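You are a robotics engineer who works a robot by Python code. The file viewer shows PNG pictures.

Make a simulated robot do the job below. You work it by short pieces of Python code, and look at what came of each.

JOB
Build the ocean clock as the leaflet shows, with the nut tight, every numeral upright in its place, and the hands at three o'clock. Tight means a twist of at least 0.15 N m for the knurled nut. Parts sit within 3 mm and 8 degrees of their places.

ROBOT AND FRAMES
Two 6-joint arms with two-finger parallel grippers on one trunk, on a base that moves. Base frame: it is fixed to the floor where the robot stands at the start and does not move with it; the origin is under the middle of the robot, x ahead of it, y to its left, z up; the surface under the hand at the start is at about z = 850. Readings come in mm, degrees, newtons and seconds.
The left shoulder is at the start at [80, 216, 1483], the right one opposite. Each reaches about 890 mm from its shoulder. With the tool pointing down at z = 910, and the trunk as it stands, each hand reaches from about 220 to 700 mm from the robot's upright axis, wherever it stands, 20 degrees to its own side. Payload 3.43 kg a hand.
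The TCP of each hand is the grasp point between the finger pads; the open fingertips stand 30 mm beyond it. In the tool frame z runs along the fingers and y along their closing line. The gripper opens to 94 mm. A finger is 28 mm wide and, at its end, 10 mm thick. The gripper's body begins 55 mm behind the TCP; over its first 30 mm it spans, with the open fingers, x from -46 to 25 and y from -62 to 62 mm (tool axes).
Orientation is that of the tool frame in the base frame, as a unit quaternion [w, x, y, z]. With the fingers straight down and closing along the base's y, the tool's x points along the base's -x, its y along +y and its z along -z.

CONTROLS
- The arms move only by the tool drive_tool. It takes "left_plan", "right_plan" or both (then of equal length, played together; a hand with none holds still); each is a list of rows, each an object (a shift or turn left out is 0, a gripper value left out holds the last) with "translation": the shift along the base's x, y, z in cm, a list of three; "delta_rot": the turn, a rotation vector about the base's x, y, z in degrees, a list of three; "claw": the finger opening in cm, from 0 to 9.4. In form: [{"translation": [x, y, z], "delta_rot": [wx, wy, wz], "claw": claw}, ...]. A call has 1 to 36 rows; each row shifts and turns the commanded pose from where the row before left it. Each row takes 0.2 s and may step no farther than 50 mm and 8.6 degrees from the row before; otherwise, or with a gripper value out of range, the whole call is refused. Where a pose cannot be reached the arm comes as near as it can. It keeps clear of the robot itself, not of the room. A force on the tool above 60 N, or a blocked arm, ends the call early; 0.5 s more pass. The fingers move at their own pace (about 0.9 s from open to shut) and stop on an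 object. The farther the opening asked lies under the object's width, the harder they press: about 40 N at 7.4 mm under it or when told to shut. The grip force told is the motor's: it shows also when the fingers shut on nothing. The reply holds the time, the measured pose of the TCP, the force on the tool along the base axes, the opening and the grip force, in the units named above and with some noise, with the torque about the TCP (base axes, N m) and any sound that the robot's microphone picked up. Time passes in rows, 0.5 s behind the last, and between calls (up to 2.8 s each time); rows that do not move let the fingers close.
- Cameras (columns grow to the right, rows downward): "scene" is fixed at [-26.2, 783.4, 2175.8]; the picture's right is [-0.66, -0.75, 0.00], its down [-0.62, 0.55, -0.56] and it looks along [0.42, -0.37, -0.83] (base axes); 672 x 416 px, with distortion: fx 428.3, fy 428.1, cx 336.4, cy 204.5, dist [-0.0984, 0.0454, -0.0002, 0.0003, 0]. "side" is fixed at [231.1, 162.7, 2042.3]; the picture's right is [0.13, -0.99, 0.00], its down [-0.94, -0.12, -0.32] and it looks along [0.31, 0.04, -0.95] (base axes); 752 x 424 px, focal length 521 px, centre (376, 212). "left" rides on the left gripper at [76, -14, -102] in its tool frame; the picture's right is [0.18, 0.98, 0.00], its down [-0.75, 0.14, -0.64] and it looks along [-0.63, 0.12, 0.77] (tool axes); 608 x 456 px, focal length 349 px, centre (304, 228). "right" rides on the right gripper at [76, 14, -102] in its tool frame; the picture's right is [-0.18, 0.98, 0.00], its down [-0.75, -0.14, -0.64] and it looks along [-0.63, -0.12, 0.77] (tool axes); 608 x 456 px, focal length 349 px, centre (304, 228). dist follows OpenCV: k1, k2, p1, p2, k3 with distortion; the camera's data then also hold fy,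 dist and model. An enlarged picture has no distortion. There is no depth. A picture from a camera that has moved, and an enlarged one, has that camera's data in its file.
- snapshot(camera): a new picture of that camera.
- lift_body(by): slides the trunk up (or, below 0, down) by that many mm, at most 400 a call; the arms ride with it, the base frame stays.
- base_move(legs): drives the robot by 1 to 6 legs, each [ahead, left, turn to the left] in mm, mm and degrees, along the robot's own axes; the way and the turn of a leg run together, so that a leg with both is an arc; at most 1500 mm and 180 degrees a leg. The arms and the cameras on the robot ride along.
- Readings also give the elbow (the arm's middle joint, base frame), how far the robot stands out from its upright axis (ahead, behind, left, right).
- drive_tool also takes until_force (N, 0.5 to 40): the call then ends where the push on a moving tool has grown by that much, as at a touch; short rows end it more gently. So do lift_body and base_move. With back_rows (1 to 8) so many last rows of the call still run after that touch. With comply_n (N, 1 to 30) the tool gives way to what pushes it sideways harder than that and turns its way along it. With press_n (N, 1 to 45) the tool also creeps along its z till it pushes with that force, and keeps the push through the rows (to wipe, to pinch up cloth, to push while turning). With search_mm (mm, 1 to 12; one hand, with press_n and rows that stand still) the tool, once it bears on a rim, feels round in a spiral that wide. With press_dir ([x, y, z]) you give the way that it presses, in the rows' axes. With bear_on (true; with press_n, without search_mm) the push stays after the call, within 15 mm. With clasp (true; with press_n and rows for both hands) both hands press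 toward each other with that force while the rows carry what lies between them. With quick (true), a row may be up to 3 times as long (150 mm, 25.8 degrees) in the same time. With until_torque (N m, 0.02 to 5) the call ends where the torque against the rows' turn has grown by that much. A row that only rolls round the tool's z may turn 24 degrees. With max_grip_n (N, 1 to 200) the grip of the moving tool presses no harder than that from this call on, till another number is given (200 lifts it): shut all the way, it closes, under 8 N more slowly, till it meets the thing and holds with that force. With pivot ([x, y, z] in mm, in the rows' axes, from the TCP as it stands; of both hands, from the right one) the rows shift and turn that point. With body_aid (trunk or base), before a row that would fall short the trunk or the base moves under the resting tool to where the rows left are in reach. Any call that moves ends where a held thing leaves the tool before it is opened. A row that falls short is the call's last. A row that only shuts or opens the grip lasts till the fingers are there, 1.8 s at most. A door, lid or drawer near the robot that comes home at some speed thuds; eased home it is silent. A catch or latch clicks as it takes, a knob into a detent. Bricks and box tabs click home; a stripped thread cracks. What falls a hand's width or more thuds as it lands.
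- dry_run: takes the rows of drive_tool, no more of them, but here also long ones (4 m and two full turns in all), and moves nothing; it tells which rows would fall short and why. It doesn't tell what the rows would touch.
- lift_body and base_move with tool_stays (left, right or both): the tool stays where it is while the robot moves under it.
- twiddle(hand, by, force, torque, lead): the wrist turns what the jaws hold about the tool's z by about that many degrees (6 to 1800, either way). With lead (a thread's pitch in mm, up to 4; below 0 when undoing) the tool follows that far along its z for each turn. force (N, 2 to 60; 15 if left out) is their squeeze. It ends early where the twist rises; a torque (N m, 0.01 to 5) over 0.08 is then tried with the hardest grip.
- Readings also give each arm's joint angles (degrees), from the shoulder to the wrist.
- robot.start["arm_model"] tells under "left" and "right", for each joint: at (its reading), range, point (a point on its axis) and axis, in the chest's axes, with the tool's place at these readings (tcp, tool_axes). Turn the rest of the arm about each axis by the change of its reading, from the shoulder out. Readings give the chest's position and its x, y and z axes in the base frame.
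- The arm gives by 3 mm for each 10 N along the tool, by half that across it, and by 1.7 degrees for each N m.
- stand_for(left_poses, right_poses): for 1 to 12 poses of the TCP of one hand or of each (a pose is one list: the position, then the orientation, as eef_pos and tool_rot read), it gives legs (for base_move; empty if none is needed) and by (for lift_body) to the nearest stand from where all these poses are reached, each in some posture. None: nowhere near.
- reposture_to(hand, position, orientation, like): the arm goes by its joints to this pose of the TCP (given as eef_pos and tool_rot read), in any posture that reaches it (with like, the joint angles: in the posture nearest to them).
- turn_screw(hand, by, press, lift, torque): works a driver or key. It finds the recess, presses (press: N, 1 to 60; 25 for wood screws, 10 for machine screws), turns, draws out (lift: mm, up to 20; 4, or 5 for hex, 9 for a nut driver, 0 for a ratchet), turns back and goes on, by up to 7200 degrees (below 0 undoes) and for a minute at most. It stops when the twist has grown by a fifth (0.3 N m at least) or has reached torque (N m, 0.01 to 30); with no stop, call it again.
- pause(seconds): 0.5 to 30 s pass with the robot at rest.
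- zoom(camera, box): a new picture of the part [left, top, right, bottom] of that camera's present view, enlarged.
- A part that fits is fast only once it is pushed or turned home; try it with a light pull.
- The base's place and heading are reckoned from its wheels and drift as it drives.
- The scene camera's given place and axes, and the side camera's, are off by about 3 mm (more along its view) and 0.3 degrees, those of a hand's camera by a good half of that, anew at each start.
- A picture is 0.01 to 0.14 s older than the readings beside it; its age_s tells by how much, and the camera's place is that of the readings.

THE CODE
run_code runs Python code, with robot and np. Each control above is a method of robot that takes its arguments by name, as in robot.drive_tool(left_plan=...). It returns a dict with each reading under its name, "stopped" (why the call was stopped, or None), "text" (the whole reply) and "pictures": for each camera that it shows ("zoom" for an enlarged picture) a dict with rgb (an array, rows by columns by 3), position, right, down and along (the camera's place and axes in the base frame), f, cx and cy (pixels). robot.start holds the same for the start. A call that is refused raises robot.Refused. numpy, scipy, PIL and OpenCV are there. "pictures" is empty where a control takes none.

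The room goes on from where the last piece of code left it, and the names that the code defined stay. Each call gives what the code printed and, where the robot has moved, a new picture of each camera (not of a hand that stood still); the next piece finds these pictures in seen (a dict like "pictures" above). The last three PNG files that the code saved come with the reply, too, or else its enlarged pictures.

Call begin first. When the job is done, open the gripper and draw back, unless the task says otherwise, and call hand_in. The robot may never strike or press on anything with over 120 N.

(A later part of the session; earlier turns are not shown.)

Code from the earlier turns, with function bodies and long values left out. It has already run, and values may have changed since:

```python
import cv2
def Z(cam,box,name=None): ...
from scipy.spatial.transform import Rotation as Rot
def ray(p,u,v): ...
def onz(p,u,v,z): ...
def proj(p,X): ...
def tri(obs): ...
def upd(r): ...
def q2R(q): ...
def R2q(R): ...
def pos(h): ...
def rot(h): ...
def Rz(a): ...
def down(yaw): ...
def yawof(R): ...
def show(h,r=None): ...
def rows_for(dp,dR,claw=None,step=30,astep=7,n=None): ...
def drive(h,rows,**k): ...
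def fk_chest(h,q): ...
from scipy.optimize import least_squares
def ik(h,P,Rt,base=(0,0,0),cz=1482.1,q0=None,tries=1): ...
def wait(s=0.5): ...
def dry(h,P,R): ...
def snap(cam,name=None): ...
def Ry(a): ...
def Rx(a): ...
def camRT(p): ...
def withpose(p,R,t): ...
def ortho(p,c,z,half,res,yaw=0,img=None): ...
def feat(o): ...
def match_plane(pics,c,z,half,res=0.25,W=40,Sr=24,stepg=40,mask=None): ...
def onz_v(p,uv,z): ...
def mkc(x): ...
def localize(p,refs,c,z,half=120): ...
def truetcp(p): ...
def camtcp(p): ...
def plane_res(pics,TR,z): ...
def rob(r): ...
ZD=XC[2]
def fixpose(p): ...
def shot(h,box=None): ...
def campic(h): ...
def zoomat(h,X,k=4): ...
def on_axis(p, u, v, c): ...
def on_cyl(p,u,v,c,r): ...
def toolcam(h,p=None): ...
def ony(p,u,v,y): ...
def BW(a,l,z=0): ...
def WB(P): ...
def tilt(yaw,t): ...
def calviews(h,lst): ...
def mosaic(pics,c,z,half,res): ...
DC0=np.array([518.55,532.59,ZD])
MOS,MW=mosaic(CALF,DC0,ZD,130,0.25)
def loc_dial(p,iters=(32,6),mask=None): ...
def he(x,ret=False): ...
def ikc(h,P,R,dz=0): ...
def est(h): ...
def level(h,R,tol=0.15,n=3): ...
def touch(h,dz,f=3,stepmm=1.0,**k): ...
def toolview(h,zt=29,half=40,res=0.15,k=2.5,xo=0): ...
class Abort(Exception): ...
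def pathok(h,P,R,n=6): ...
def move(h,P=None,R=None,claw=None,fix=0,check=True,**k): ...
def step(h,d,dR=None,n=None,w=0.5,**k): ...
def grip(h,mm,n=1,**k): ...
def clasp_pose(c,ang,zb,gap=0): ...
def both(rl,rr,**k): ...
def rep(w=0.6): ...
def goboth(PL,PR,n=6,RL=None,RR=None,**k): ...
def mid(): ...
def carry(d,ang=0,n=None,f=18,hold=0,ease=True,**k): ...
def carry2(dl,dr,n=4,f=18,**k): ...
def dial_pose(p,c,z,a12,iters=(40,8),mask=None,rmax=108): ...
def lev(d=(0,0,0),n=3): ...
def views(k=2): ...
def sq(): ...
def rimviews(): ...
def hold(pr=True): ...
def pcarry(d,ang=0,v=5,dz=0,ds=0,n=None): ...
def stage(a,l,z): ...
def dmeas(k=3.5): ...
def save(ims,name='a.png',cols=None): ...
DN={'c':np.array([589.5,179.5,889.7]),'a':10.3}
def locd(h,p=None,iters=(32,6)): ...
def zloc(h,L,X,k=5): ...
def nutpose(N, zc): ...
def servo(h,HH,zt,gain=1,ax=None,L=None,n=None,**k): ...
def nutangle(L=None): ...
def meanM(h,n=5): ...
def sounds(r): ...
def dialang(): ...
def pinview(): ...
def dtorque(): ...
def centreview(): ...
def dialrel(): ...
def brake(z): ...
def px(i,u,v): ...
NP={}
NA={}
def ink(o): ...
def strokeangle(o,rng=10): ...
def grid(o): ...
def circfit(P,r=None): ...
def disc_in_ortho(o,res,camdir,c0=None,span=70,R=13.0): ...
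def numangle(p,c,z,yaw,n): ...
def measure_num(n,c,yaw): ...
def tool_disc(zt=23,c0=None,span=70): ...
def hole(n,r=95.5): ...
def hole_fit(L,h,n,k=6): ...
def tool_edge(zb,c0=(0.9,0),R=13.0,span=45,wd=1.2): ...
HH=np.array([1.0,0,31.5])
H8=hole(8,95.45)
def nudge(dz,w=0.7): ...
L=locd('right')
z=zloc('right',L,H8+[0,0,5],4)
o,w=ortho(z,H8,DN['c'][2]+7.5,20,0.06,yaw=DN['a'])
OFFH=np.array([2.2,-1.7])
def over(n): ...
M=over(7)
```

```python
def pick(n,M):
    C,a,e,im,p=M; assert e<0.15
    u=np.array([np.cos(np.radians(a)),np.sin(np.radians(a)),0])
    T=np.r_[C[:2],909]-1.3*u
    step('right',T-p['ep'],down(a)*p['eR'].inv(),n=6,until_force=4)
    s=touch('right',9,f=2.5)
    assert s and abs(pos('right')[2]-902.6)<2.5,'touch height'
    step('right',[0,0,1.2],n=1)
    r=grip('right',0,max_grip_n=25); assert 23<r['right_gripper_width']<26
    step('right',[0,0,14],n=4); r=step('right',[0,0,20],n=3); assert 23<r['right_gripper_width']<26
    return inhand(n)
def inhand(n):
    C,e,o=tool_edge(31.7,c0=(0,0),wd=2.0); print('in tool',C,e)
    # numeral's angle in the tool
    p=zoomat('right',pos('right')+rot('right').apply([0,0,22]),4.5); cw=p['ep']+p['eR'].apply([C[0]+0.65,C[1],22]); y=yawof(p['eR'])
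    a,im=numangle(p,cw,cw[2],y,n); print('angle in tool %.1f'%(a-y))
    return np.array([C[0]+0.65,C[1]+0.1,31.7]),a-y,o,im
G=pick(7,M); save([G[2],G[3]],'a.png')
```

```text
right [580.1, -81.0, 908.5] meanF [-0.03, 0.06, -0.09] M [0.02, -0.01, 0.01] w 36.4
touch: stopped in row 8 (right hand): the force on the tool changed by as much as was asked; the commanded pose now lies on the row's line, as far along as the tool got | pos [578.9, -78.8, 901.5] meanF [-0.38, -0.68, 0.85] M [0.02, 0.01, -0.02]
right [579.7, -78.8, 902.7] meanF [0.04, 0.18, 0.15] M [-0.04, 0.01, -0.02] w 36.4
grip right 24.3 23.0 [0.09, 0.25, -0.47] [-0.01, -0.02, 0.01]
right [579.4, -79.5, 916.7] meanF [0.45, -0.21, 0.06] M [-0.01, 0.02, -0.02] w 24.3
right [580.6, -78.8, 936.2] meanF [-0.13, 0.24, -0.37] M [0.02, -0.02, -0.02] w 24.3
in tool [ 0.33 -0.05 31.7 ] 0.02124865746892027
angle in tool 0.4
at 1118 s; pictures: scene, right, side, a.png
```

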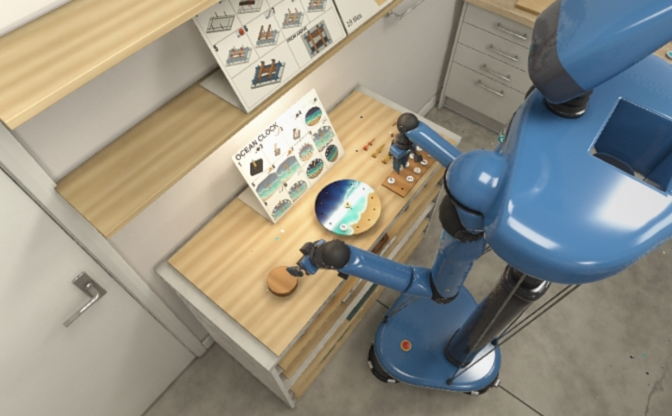

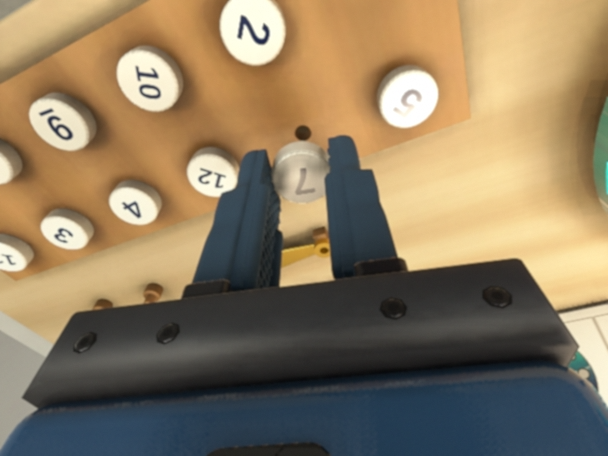

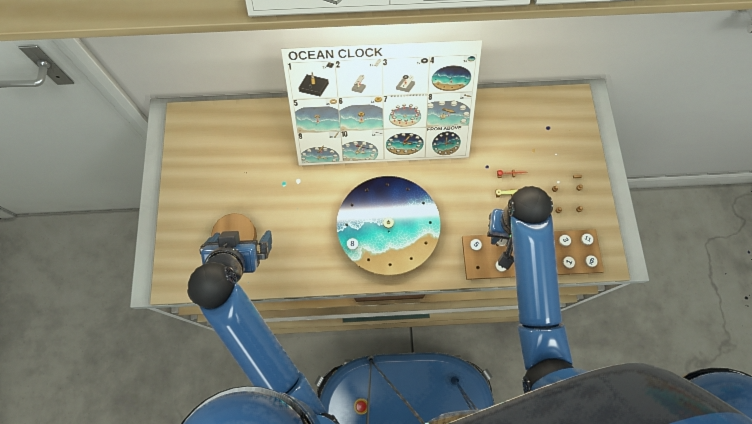

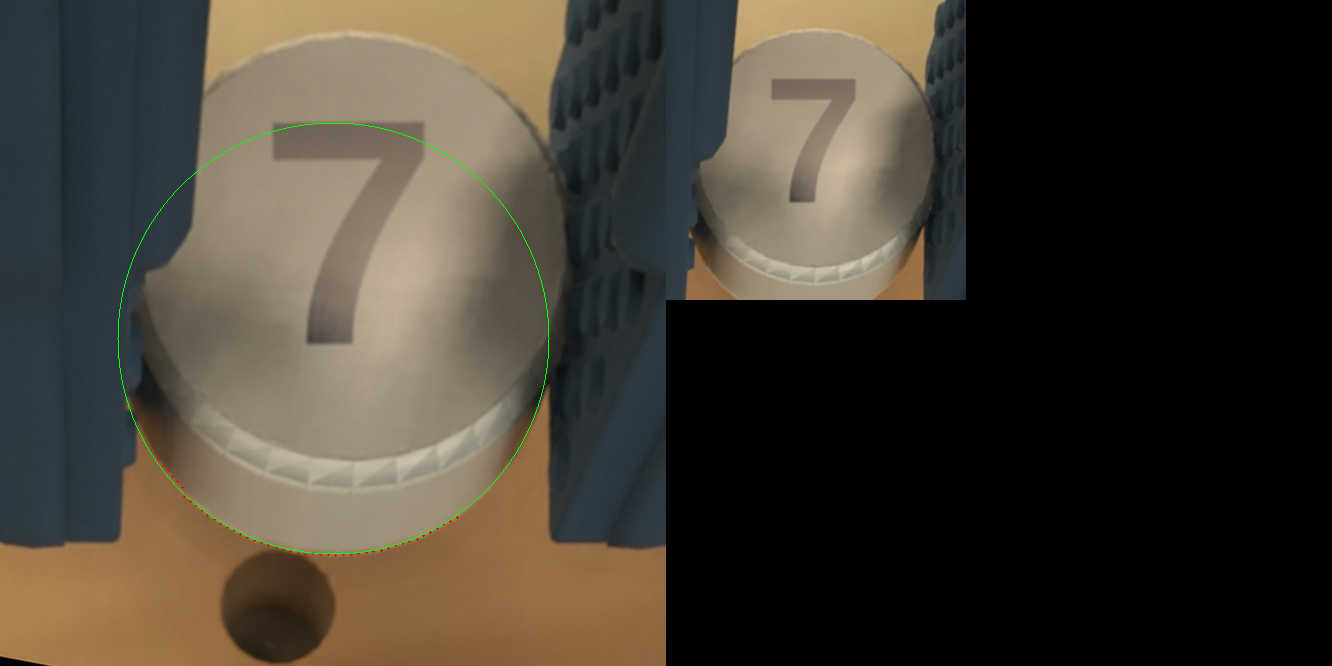

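```python
def place(n,G):
    global HH
    HH=G[0]; Hn=hole(n,95.45); R=down(DN['a']-G[1]); zd=DN['c'][2]
    step('right',[0,0,970-pos('right')[2]])
    move('right',np.r_[Hn[:2],970],R,verbose=False); move('right',np.r_[Hn[:2],945],R,verbose=False)
    L=locd('right'); assert np.linalg.norm(L['ep']-L['rp'])<5,('loc',L['ep'],L['rp'])
    d=R*L['eR'].inv(); print('loc-read',L['ep']-L['rp'],'rot err',d.as_rotvec(degrees=True),L['n'])
    assert np.degrees(d.magnitude())<3
    if np.degrees(d.magnitude())>0.25: drive('right',rows_for([0,0,0],d,n=1)); wait(0.5); L=locd('right')
    L,r=servo('right',HH,zd+11,ax=Hn[:2],L=L)
    for i in range(4):
        off=Hn[:2]-(L['ep']+L['eR'].apply(HH))[:2]
        if np.linalg.norm(off)<0.55: break
        L,r=servo('right',HH,zd+10,gain=0.8,ax=Hn[:2],L=L)
    L,r=servo('right',HH,zd+2,gain=0.6,ax=Hn[:2],L=L,n=8,until_force=3)
    hh=L['ep']+L['eR'].apply(HH)
    if hh[2]>zd+4: raise Abort('stuck high')
    snap=False
    for i in range(8):
        r,s,L=nudge(-0.9,0.6); snap=snap or any('snap' in x for x in s)
        if (snap and r['right_mean force'][2]>1.5) or r['right_mean force'][2]>5: break
    print('SNAP',snap)
    if not snap: raise Abort('no snap')
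    grip('right',34); step('right',[0,0,30])
    return check(n)
def check(n):
    Hn=hole(n,95.45); L=locd('right'); zt=DN['c'][2]+10; z=zloc('right',L,Hn+[0,0,6],4); o,w=ortho(z,Hn,zt,18,0.08,yaw=DN['a'])
    a,_=numangle(z,Hn,zt,DN['a'],n); print('numeral',n,'angle vs dial %.1f'%(a-DN['a']),'loc-read',L['ep']-L['rp'],'dial yaw shift %.2f'%(yawof(L['rR'])-yawof(L['eR']))); return o
o=place(7,G); save([o],'a.png')
```

```text
right [580.6, -79.5, 970.0] meanF [-0.12, -0.04, -0.43] M [0.0, -0.04, -0.01] w 24.3
loc-read [ 1.75  0.47 -0.14] rot err [-0.06  0.02 -0.05] 65
right [497.2, 213.5, 934.3] meanF [-0.05, -0.1, -0.02] M [-0.03, 0.01, 0.02] w 24.3
  at [499.2  213.8  902.67] off [ 1.13 -0.1 ] tilt [-0.    0.04] yaw 8.61 60
right [498.2, 213.7, 932.6] meanF [0.13, -0.05, -0.4] M [0.0, -0.01, -0.01] w 24.3
  at [500.06 213.27 901.43] off [0.26 0.43] tilt [-0.02  0.04] yaw 8.60 58
right [499.6, 214.4, 925.3] meanF [0.02, 0.11, 0.32] M [-0.04, -0.02, -0.03] w 24.3
  at [500.89 213.78 893.71] off [-0.56 -0.08] tilt [0.04 0.03] yaw 8.61 47
-0.9 [500.75 213.54 892.69] [0.02, -0.22, -0.12] [0.04, 0.0, 0.0] [] tilt [0.06 0.02] yaw 8.60
-0.9 [500.19 213.09 891.46] [0.49, 0.66, 0.08] [0.04, -0.01, 0.01] [] tilt [0.   0.04] yaw 8.61
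-0.9 [500.27 213.15 891.4 ] [-0.1, 0.09, 0.62] [0.03, 0.02, -0.01] [] tilt [0.03 0.02] yaw 8.60
-0.9 [500.69 213.68 891.38] [-0.01, 0.07, 3.0] [-0.01, 0.02, -0.05] ['heard: snap'] tilt [0.09 0.05] yaw 8.59
SNAP True
grip right 34.2 0.7 [-0.37, 0.13, 0.87] [-0.02, 0.02, 0.0]
right [498.8, 214.6, 951.4] meanF [-0.24, -0.23, -0.28] M [0.0, 0.04, -0.01] w 34.3
numeral 7 angle vs dial -0.0 loc-read [ 1.62  0.5  -0.77] dial yaw shift 0.20
at 1137 s; pictures: scene, right, side, a.png
```

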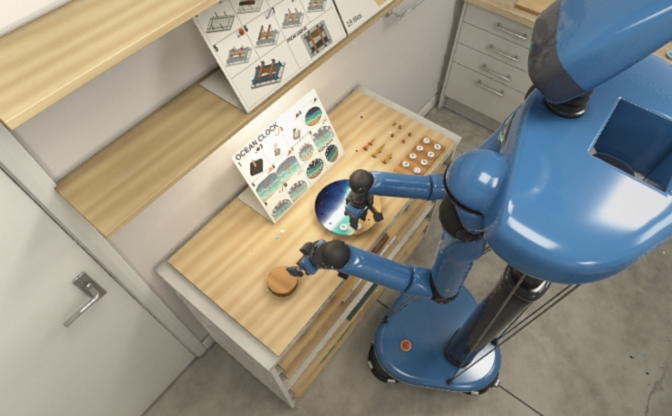

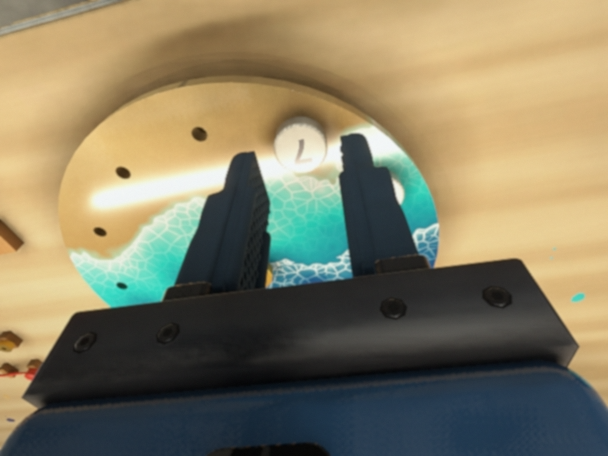

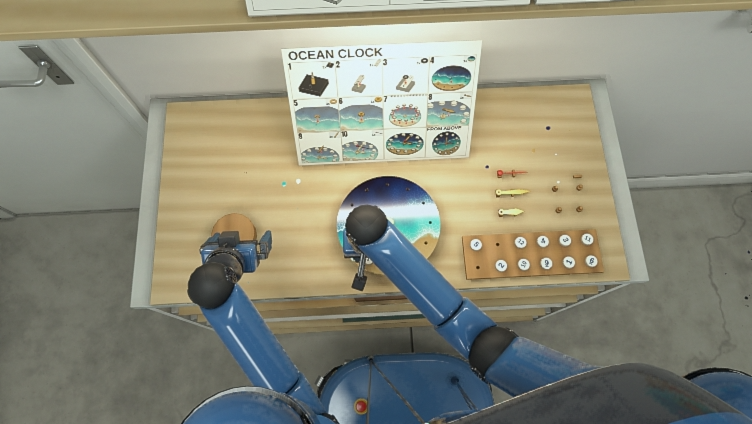

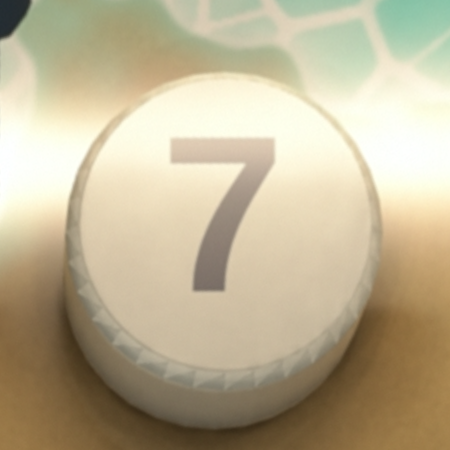

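```python
def pick(n,M):
    C,a,e,im,p=M; assert e<0.15
    u=np.array([np.cos(np.radians(a)),np.sin(np.radians(a)),0])
    T=np.r_[C[:2],909]-1.3*u
    step('right',T-p['ep'],down(a)*p['eR'].inv(),n=6,until_force=4)
    s=touch('right',9,f=2.5)
    assert s and abs(pos('right')[2]-902.3)<2.7,'touch height'
    step('right',[0,0,1.7],n=1)
    r=grip('right',0,max_grip_n=25); assert 23<r['right_gripper_width']<26
    step('right',[0,0,14],n=4); r=step('right',[0,0,20],n=3); assert 23<r['right_gripper_width']<26
    return inhand(n)
M=over(9); G=pick(9,M); save([M[3],G[2],G[3]],'a.png')
```

```text
right [498.6, 214.1, 969.6] meanF [0.01, -0.3, 0.26] M [-0.01, -0.01, 0.01] w 34.3
9 C [ 548.47 -190.88  878.  ] shift [ 0.87 -0.83] a 6.0 (was 7.0) e 0.019
right [546.1, -190.5, 910.5] meanF [-0.19, -0.24, 0.11] M [0.04, -0.04, -0.01] w 36.4
touch: stopped in row 9 (right hand): the force on the tool changed by as much as was asked; the commanded pose now lies on the row's line, as far along as the tool got | pos [547.1, -189.8, 901.6] meanF [-0.24, -0.28, 0.82] M [0.0, 0.0, 0.0]
right [546.3, -189.7, 904.2] meanF [-0.17, -0.26, 0.21] M [0.0, 0.0, 0.02] w 36.4
grip right 24.3 23.4 [-0.06, 0.26, 0.83] [-0.01, -0.03, -0.01]
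right [548.3, -189.9, 918.0] meanF [-0.26, -0.27, -0.43] M [0.0, 0.01, 0.02] w 24.3
right [546.9, -189.9, 936.7] meanF [0.43, 0.26, 0.04] M [-0.02, -0.01, -0.02] w 24.3
in tool [ 0.37  0.15 31.7 ] 0.03243768993241957
angle in tool 0.8
at 1159 s; pictures: scene, right, side, a.png
```

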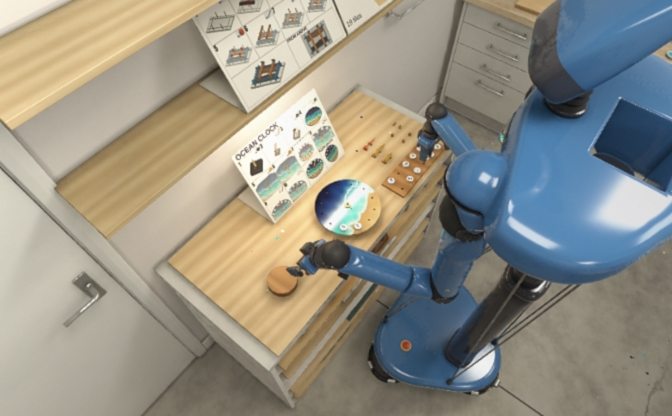

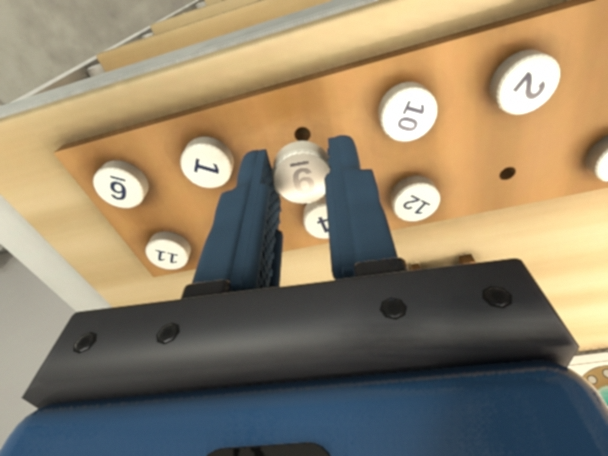

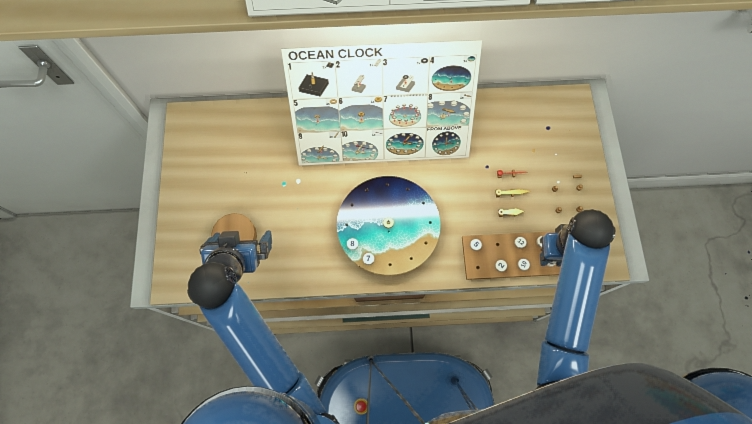

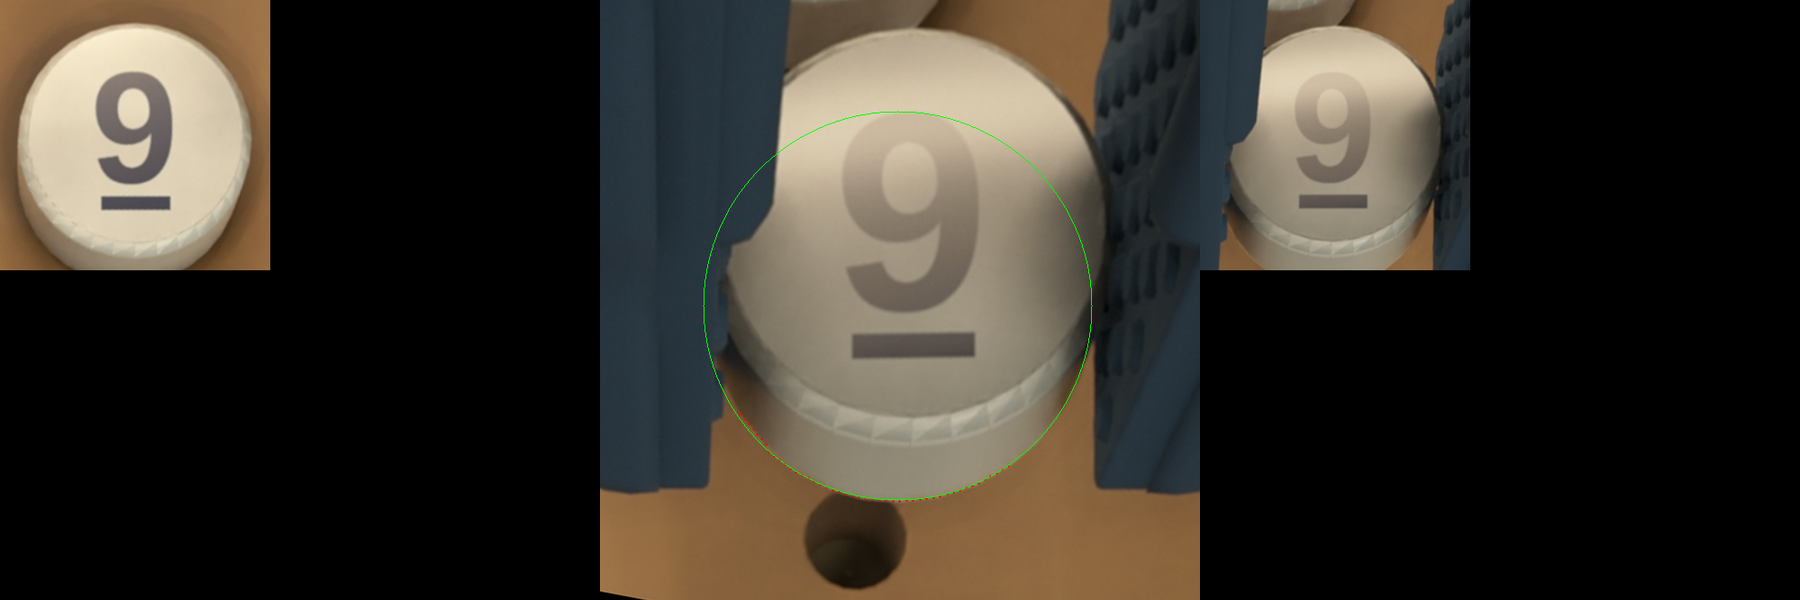

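```python
o=place(9,G)
M=over(10); G=pick(10,M); save([o,G[2],G[3]],'a.png')
```

```text
right [546.7, -189.8, 970.1] meanF [0.17, -0.19, 0.14] M [0.0, -0.01, 0.01] w 24.3
loc-read [ 0.81 -1.43  0.58] rot err [0.07 0.1  0.41] 103
right [573.7, 276.0, 936.4] meanF [0.2, 0.04, -0.05] M [0.01, -0.01, 0.05] w 24.3
  at [574.15 274.19 904.41] off [ 0.42 -0.5 ] tilt [ 0.1  -0.08] yaw 8.23 90
right [574.8, 274.0, 932.3] meanF [-0.2, -0.05, 0.4] M [-0.01, 0.0, -0.03] w 24.3
  at [575.05 273.59 901.12] off [-0.48  0.1 ] tilt [ 0.09 -0.09] yaw 8.23 85
right [574.3, 275.1, 925.3] meanF [0.01, 0.16, 0.18] M [0.01, 0.01, 0.01] w 24.3
  at [574.45 274.03 894.94] off [ 0.12 -0.34] tilt [ 0.09 -0.07] yaw 8.23 79
-0.9 [574.63 274.09 893.26] [0.0, -0.24, 0.31] [0.0, 0.01, -0.01] [] tilt [ 0.09 -0.07] yaw 8.23
-0.9 [574.1  273.47 892.89] [-0.27, -0.24, -0.01] [-0.01, 0.0, 0.01] [] tilt [ 0.07 -0.08] yaw 8.22
-0.9 [574.52 273.88 891.98] [0.18, -0.03, 0.97] [0.18, 0.07, -0.01] ['heard: snap'] tilt [0.03 0.15] yaw 8.21
-0.9 [574.5  273.89 892.  ] [-0.43, -0.44, 3.17] [0.1, 0.07, 0.0] [] tilt [0.03 0.13] yaw 8.21
SNAP True
grip right 34.3 0.0 [-0.15, 0.15, 0.09] [-0.01, -0.01, 0.01]
right [575.4, 273.4, 952.9] meanF [0.01, -0.2, -0.07] M [-0.02, 0.04, 0.0] w 34.3
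numeral 9 angle vs dial 1.2 loc-read [-0.28 -1.2  -0.39] dial yaw shift 0.23
right [575.0, 274.3, 968.7] meanF [-0.26, 0.03, -0.03] M [0.0, -0.01, 0.01] w 34.3
10 C [ 537.46 -138.13  878.  ] shift [-0.74  0.98] a 70.3 (was 70.2) e 0.019
right [536.7, -138.6, 908.7] meanF [0.37, 0.29, 0.41] M [0.0, 0.0, -0.04] w 36.3
touch: stopped in row 8 (right hand): the force on the tool changed by as much as was asked; the commanded pose now lies on the row's line, as far along as the tool got | pos [537.4, -138.9, 901.2] meanF [0.05, 0.29, 0.8] M [0.02, 0.01, -0.01]
right [536.0, -136.6, 903.9] meanF [0.66, 0.26, -0.17] M [0.01, -0.01, 0.0] w 36.3
grip right 24.3 23.1 [0.23, -0.12, -0.11] [0.03, 0.02, 0.05]
right [535.8, -138.3, 920.0] meanF [-0.12, 0.21, 0.08] M [0.0, -0.01, -0.03] w 24.3
right [536.4, -139.2, 936.4] meanF [-0.12, 0.1, -0.04] M [0.02, 0.01, 0.0] w 24.3
in tool [ 0.23  0.07 31.7 ] 0.023064168737449788
angle in tool 0.2
at 1202 s; pictures: scene, right, side, a.png
```

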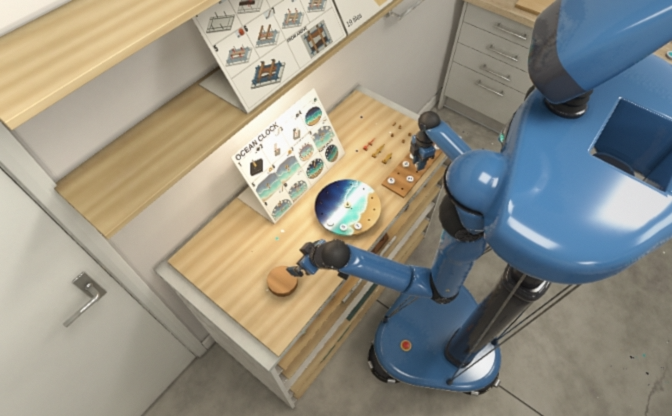

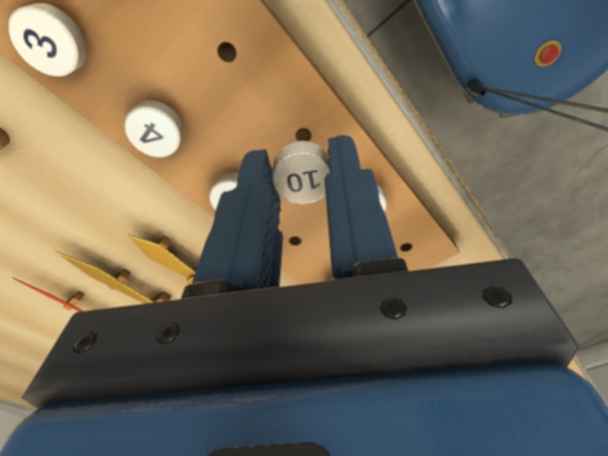

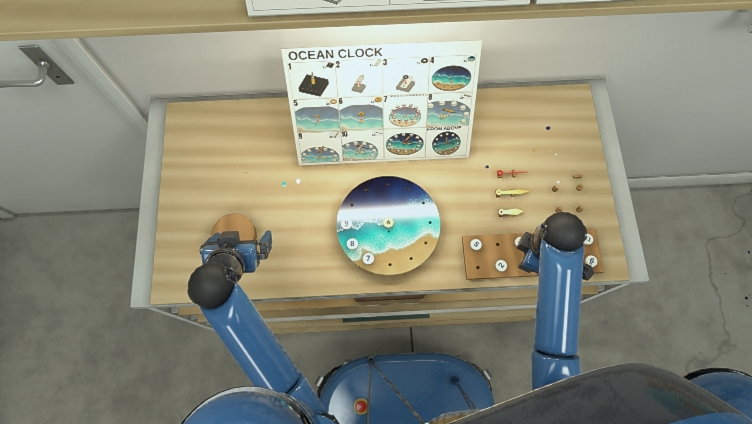

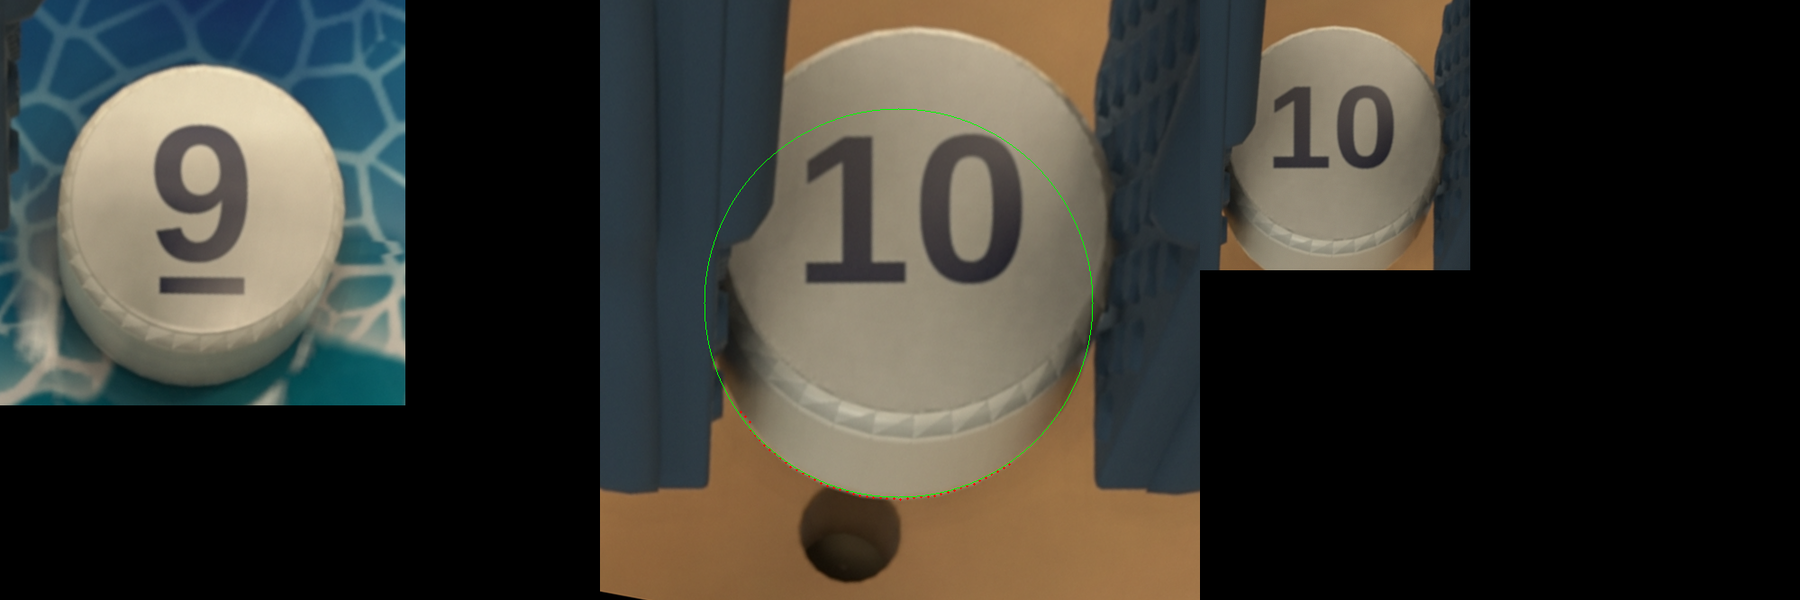

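```python
o=place(10,G)
M=over(11); G=pick(11,M); save([o,G[2],G[3]],'a.png')
```

```text
right [537.3, -139.2, 971.1] meanF [-0.03, 0.31, -0.33] M [0.0, 0.02, 0.02] w 24.3
loc-read [ 0.1  -1.66  0.21] rot err [ 0.13 -0.   -0.1 ] 34
right [623.5, 270.2, 934.2] meanF [0.14, -0.18, 0.0] M [0.02, 0.01, 0.02] w 24.3
  at [623.21 268.3  903.71] off [0.5  0.18] tilt [-0.04 -0.2 ] yaw 8.81 32
right [623.7, 269.9, 924.6] meanF [0.81, 0.27, -0.23] M [0.01, -0.01, -0.01] w 24.3
  at [623.18 268.38 892.95] off [0.52 0.09] tilt [ 0.05 -0.09] yaw 8.84 31
-0.9 [623.19 268.38 892.93] [0.7, -0.21, 0.24] [0.0, -0.01, 0.0] [] tilt [ 0.09 -0.09] yaw 8.83
-0.9 [623.75 268.63 891.93] [1.06, -0.33, 1.05] [0.18, -0.02, 0.0] ['heard: snap'] tilt [0.1  0.16] yaw 8.82
-0.9 [623.72 268.66 891.98] [-0.26, -1.41, 3.29] [0.15, 0.03, -0.01] [] tilt [0.02 0.16] yaw 8.83
SNAP True
grip right 34.3 0.1 [0.05, 0.02, 0.15] [0.01, -0.02, 0.01]
right [623.6, 269.8, 950.4] meanF [0.19, 0.14, -0.15] M [0.0, 0.01, 0.02] w 34.3
numeral 10 angle vs dial 0.1 loc-read [-0.27 -1.    0.3 ] dial yaw shift 0.18
right [624.8, 269.9, 970.5] meanF [-0.11, 0.2, 0.13] M [0.02, 0.03, 0.0] w 34.3
11 C [ 617.71 -284.67  878.  ] shift [ 0.39 -2.12] a -23.3 (was -23.5) e 0.023
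right [616.6, -283.5, 908.7] meanF [-0.01, 0.32, -0.17] M [-0.04, -0.02, 0.02] w 36.1
touch: stopped in row 9 (right hand): the force on the tool changed by as much as was asked; the commanded pose now lies on the row's line, as far along as the tool got | pos [615.8, -283.5, 900.8] meanF [-0.13, -0.17, 0.59] M [0.01, 0.0, 0.0]
right [616.6, -283.6, 904.2] meanF [-0.02, 0.15, -0.54] M [0.0, 0.0, -0.01] w 36.1
grip right 24.5 23.2 [0.15, 0.39, 0.09] [-0.01, -0.01, 0.01]
right [616.0, -282.7, 916.9] meanF [0.36, -0.11, -0.04] M [-0.01, -0.01, 0.04] w 24.5
right [615.2, -283.7, 936.7] meanF [-0.14, 0.33, 0.28] M [0.02, -0.03, -0.01] w 24.5
in tool [-1.03  0.01 31.7 ] 0.010631296385938639
angle in tool 0.2
at 1243 s; pictures: scene, right, side, a.png
```

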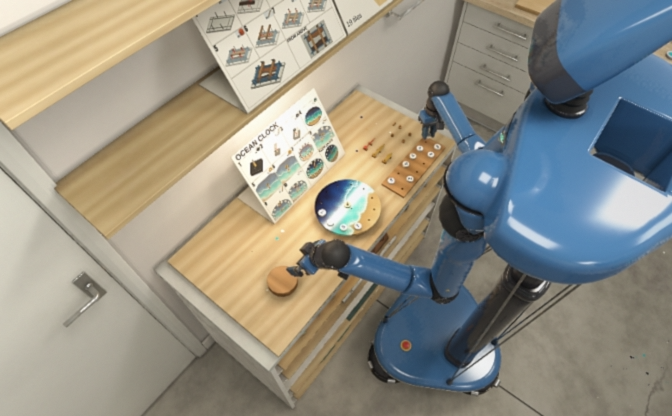

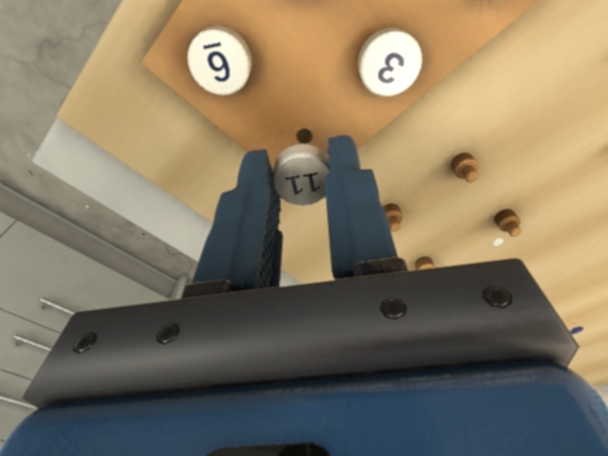

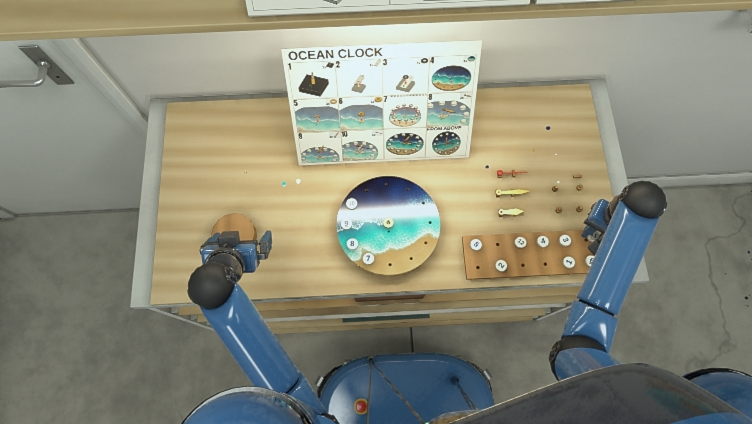

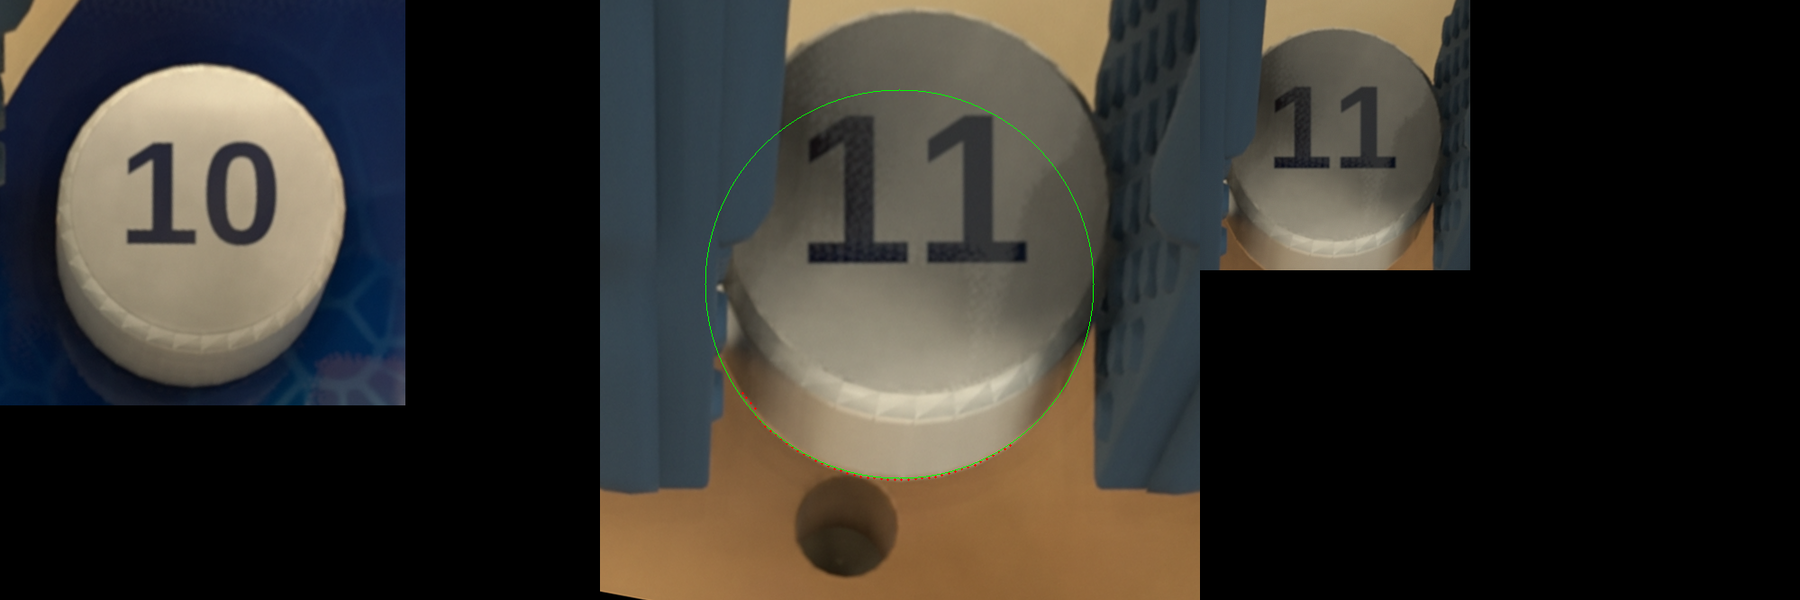

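```python
o=place(11,G)
M=over(12); G=pick(12,M); save([o,G[2],G[3]],'a.png')
```

```text
right [615.5, -283.7, 970.5] meanF [-0.44, 0.28, -0.26] M [0.01, 0.0, 0.0] w 24.5
loc-read [-0.06 -0.73  0.01] rot err [-0.08 -0.38  0.03] 12
right [661.1, 240.6, 932.8] meanF [0.24, -0.46, -0.08] M [0.0, 0.01, 0.0] w 24.5
  at [662.53 239.15 902.26] off [1.11 0.24] tilt [ 0.24 -0.09] yaw 8.72 10
right [664.1, 240.8, 933.9] meanF [-0.24, -0.17, 0.04] M [-0.01, 0.01, -0.01] w 24.5
  at [664.08 239.32 901.66] off [-0.43  0.07] tilt [ 0.1  -0.19] yaw 8.71 7
right [663.4, 241.6, 925.3] meanF [0.06, 0.2, -0.04] M [0.01, 0.0, 0.02] w 24.5
Traceback (most recent call last):
  File "code128", line 1, in <module>
    o=place(11,G)
  File "code124", line 15, in place
    L,r=servo('right',HH,zd+2,gain=0.6,ax=Hn[:2],L=L,n=8,until_force=3)
        ~~~~~^^^^^^^^^^^^^^^^^^^^^^^^^^^^^^^^^^^^^^^^^^^^^^^^^^^^^^^^^^
  File "code82", line 6, in servo
    r=step(h,d,n=n,**k); L=locd(h); hh=L['ep']+L['eR'].apply(HH)
                           ~~~~^^^
  File "code72", line 9, in locd
    if q2 is None: raise Abort('no loc %d'%n)
                   ^^^^^^^^^^^^^^^^^^^^^^^^^^
Abort: no loc 5
at 1258 s; pictures: scene, right, side
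```

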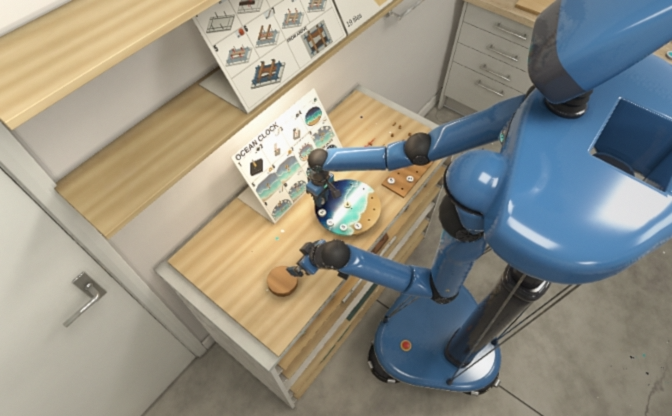

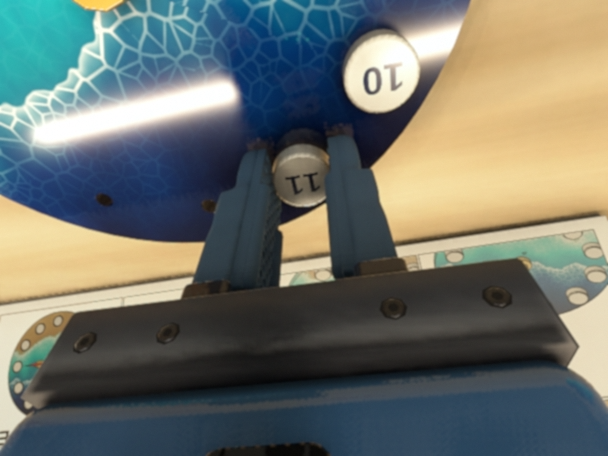

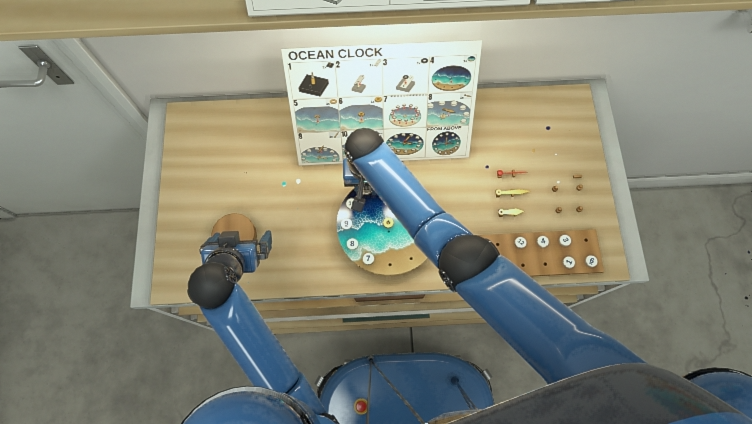

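```python
def nudge0(dz,w=0.6):
    r=drive('right',rows_for([0,0,dz],None,n=1)); s=sounds(r); r=wait(w); s+=sounds(r)
    print(dz,r['right_eef_pos'],r['right_mean force'],r['right_moment'],s); return r,s
def home():
    snap=False
    for i in range(8):
        r,s=nudge0(-0.9); snap=snap or any('snap' in x for x in s)
        if (snap and r['right_mean force'][2]>1.5) or r['right_mean force'][2]>5: break
    print('SNAP',snap)
    if not snap: raise Abort('no snap')
home(); grip('right',34); step('right',[0,0,30])
o=check(11); save([o],'a.png')
```

```text
-0.9 [663.8, 241.3, 926.1] [0.15, -0.13, 0.06] [-0.02, -0.02, 0.01] []
-0.9 [663.9, 241.4, 925.4] [-0.61, -0.03, -0.17] [0.03, 0.03, 0.02] []
-0.9 [664.0, 240.6, 923.3] [0.62, -1.64, 1.29] [0.06, 0.04, 0.03] ['heard: snap']
-0.9 [664.0, 240.6, 923.3] [-0.68, -2.0, 3.24] [0.03, 0.08, 0.06] []
SNAP True
grip right 34.4 0.0 [-0.19, 0.31, 0.46] [-0.01, 0.0, 0.02]
right [662.6, 241.5, 950.9] meanF [-0.36, -0.09, -0.11] M [-0.02, -0.01, -0.02] w 34.5
numeral 11 angle vs dial -0.0 loc-read [ 0.28 -1.94 -0.72] dial yaw shift 0.21
at 1267 s; pictures: scene, right, side, a.png
```

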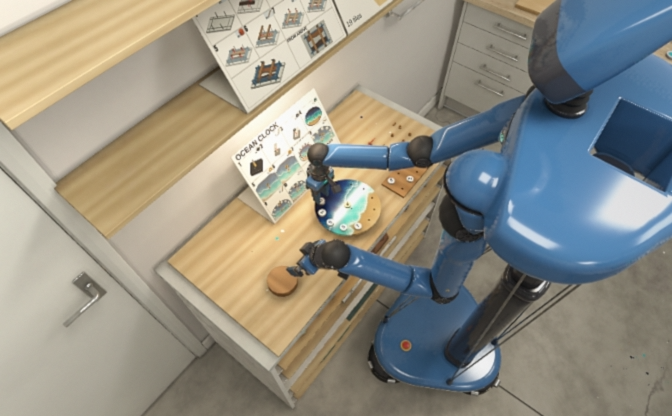

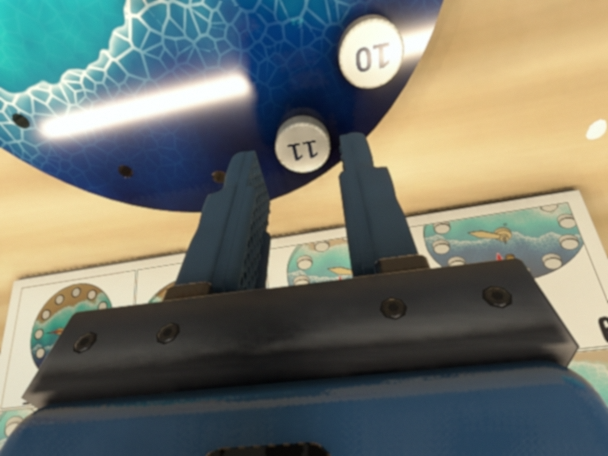

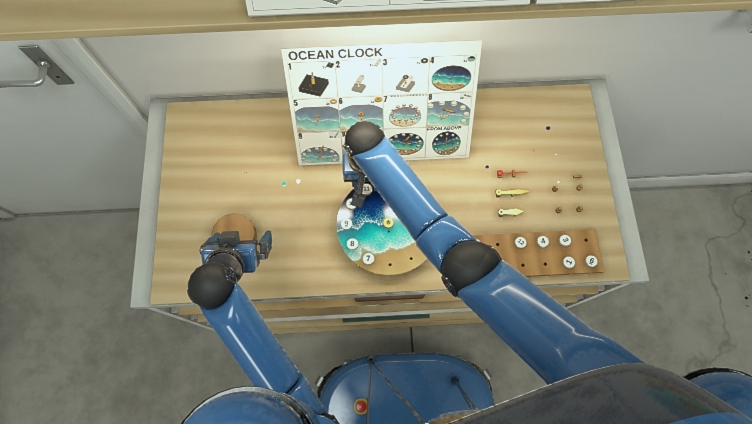

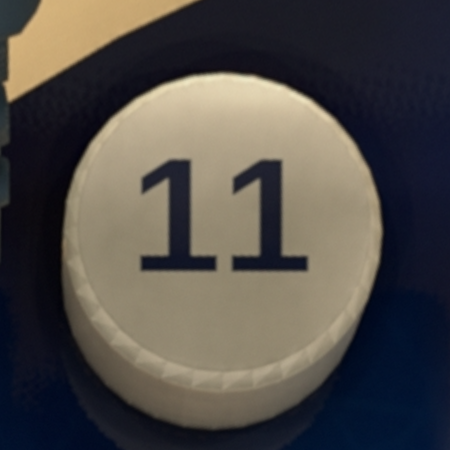

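```python
loc_dial0=loc_dial
def loc_dial(p,iters=(32,6),mask=None,W=26,st=20,smin=1.2,thr=0.62,rprior=0.15):
    F=feat(MOS); ok=cv2.erode((MOS.sum(2)>0).astype(np.uint8),np.ones((9,9)))>0; n=F.shape[0]; R0,t0=camRT(p)
    for Sr in iters:
        o,w=ortho(p,DC0,ZD,130,0.25); G=feat(o)
        m=np.full(p['rgb'].shape[:2],255,np.uint8)
        m[cv2.erode((p['rgb'].min(2)>235).astype(np.uint8),np.ones((7,7)))>0]=0
        M=ortho(p,DC0,ZD,130,0.25,img=m)[0]>250
        X=[];U=[];D=[]
        for u in range(W+Sr,n-W-Sr,st):
            for v in range(W+Sr,n-W-Sr,st):
                if np.hypot(u-n/2,v-n/2)*0.25>108: continue
                if not ok[v-W:v+W,u-W:u+W].all() or not M[max(v-W-4,0):v+W+4,max(u-W-4,0):u+W+4].all(): continue
                T=F[v-W:v+W,u-W:u+W]
                if T.std()<smin: continue
                s=cv2.matchTemplate(G[v-W-Sr:v+W+Sr,u-W-Sr:u+W+Sr],T,cv2.TM_CCOEFF_NORMED)
                _,mx,_,(x,y)=cv2.minMaxLoc(s)
                if mx<thr or x in(0,2*Sr) or y in (0,2*Sr): continue
                dx=(s[y,x-1]-s[y,x+1])/(2*(s[y,x-1]-2*s[y,x]+s[y,x+1]));dy=(s[y-1,x]-s[y+1,x])/(2*(s[y-1,x]-2*s[y,x]+s[y+1,x]))
                X.append(w(u,v));U.append(proj(p,w(u+x+dx-Sr,v+y+dy-Sr)));D.append([x+dx-Sr,y+dy-Sr])
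        if len(X)<6: return None,len(X),9
        X=np.array(X);U=np.array(U);D=np.array(D); k=np.linalg.norm(D-np.median(D,0),axis=1)<(8 if Sr>10 else 2); X=X[k];U=U[k]; R,t=camRT(p)
        if len(X)<6: return None,len(X),9
        r0=(R*R0.inv()).as_rotvec()*1000
        s=least_squares(lambda x:np.r_[(proj(withpose(p,Rot.from_rotvec(x[3:]/1000)*R,t+x[:3]),X)-U).ravel(),x[:3]*0.002,(x[3:]+r0)*rprior*0.2],np.zeros(6),loss='soft_l1',f_scale=0.1)
        p=withpose(p,Rot.from_rotvec(s.x[3:]/1000)*R,t+s.x[:3])
    return p,len(X),np.median(np.abs(s.fun[:-6]))
import time
for i in range(3):
    t0=time.time(); L=locd('right'); print(L['ep'],L['ep']-L['rp'],(L['eR']*L['rR'].inv()).as_rotvec(degrees=True),L['n'],L['e'],time.time()-t0)
ims=[]
for n in (1,2):
    C,dia,o=hole_fit(L,'right',n); print(n,C-hole(n,95.45),dia); ims.append(o)
save([MOS]+ims,'a.png')
```

```text
[663.63 239.42 951.74] [-0.2  -2.07 -0.26] [ 0.06  0.05 -0.17] 101 0.048668445444150166 3.033928394317627
[663.65 239.41 951.72] [-0.18 -2.08 -0.28] [ 0.06  0.06 -0.18] 92 0.049462809447632594 2.0230467319488525
[663.65 239.42 951.69] [-0.18 -2.07 -0.31] [ 0.05  0.07 -0.18] 92 0.049052388261387136 2.4610719680786133
1 [0.06 0.08 0.  ] 7.6794448865127904
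2 [0.11 0.09 0.  ] 7.764388505807937
at 1267 s; pictures: a.png
```

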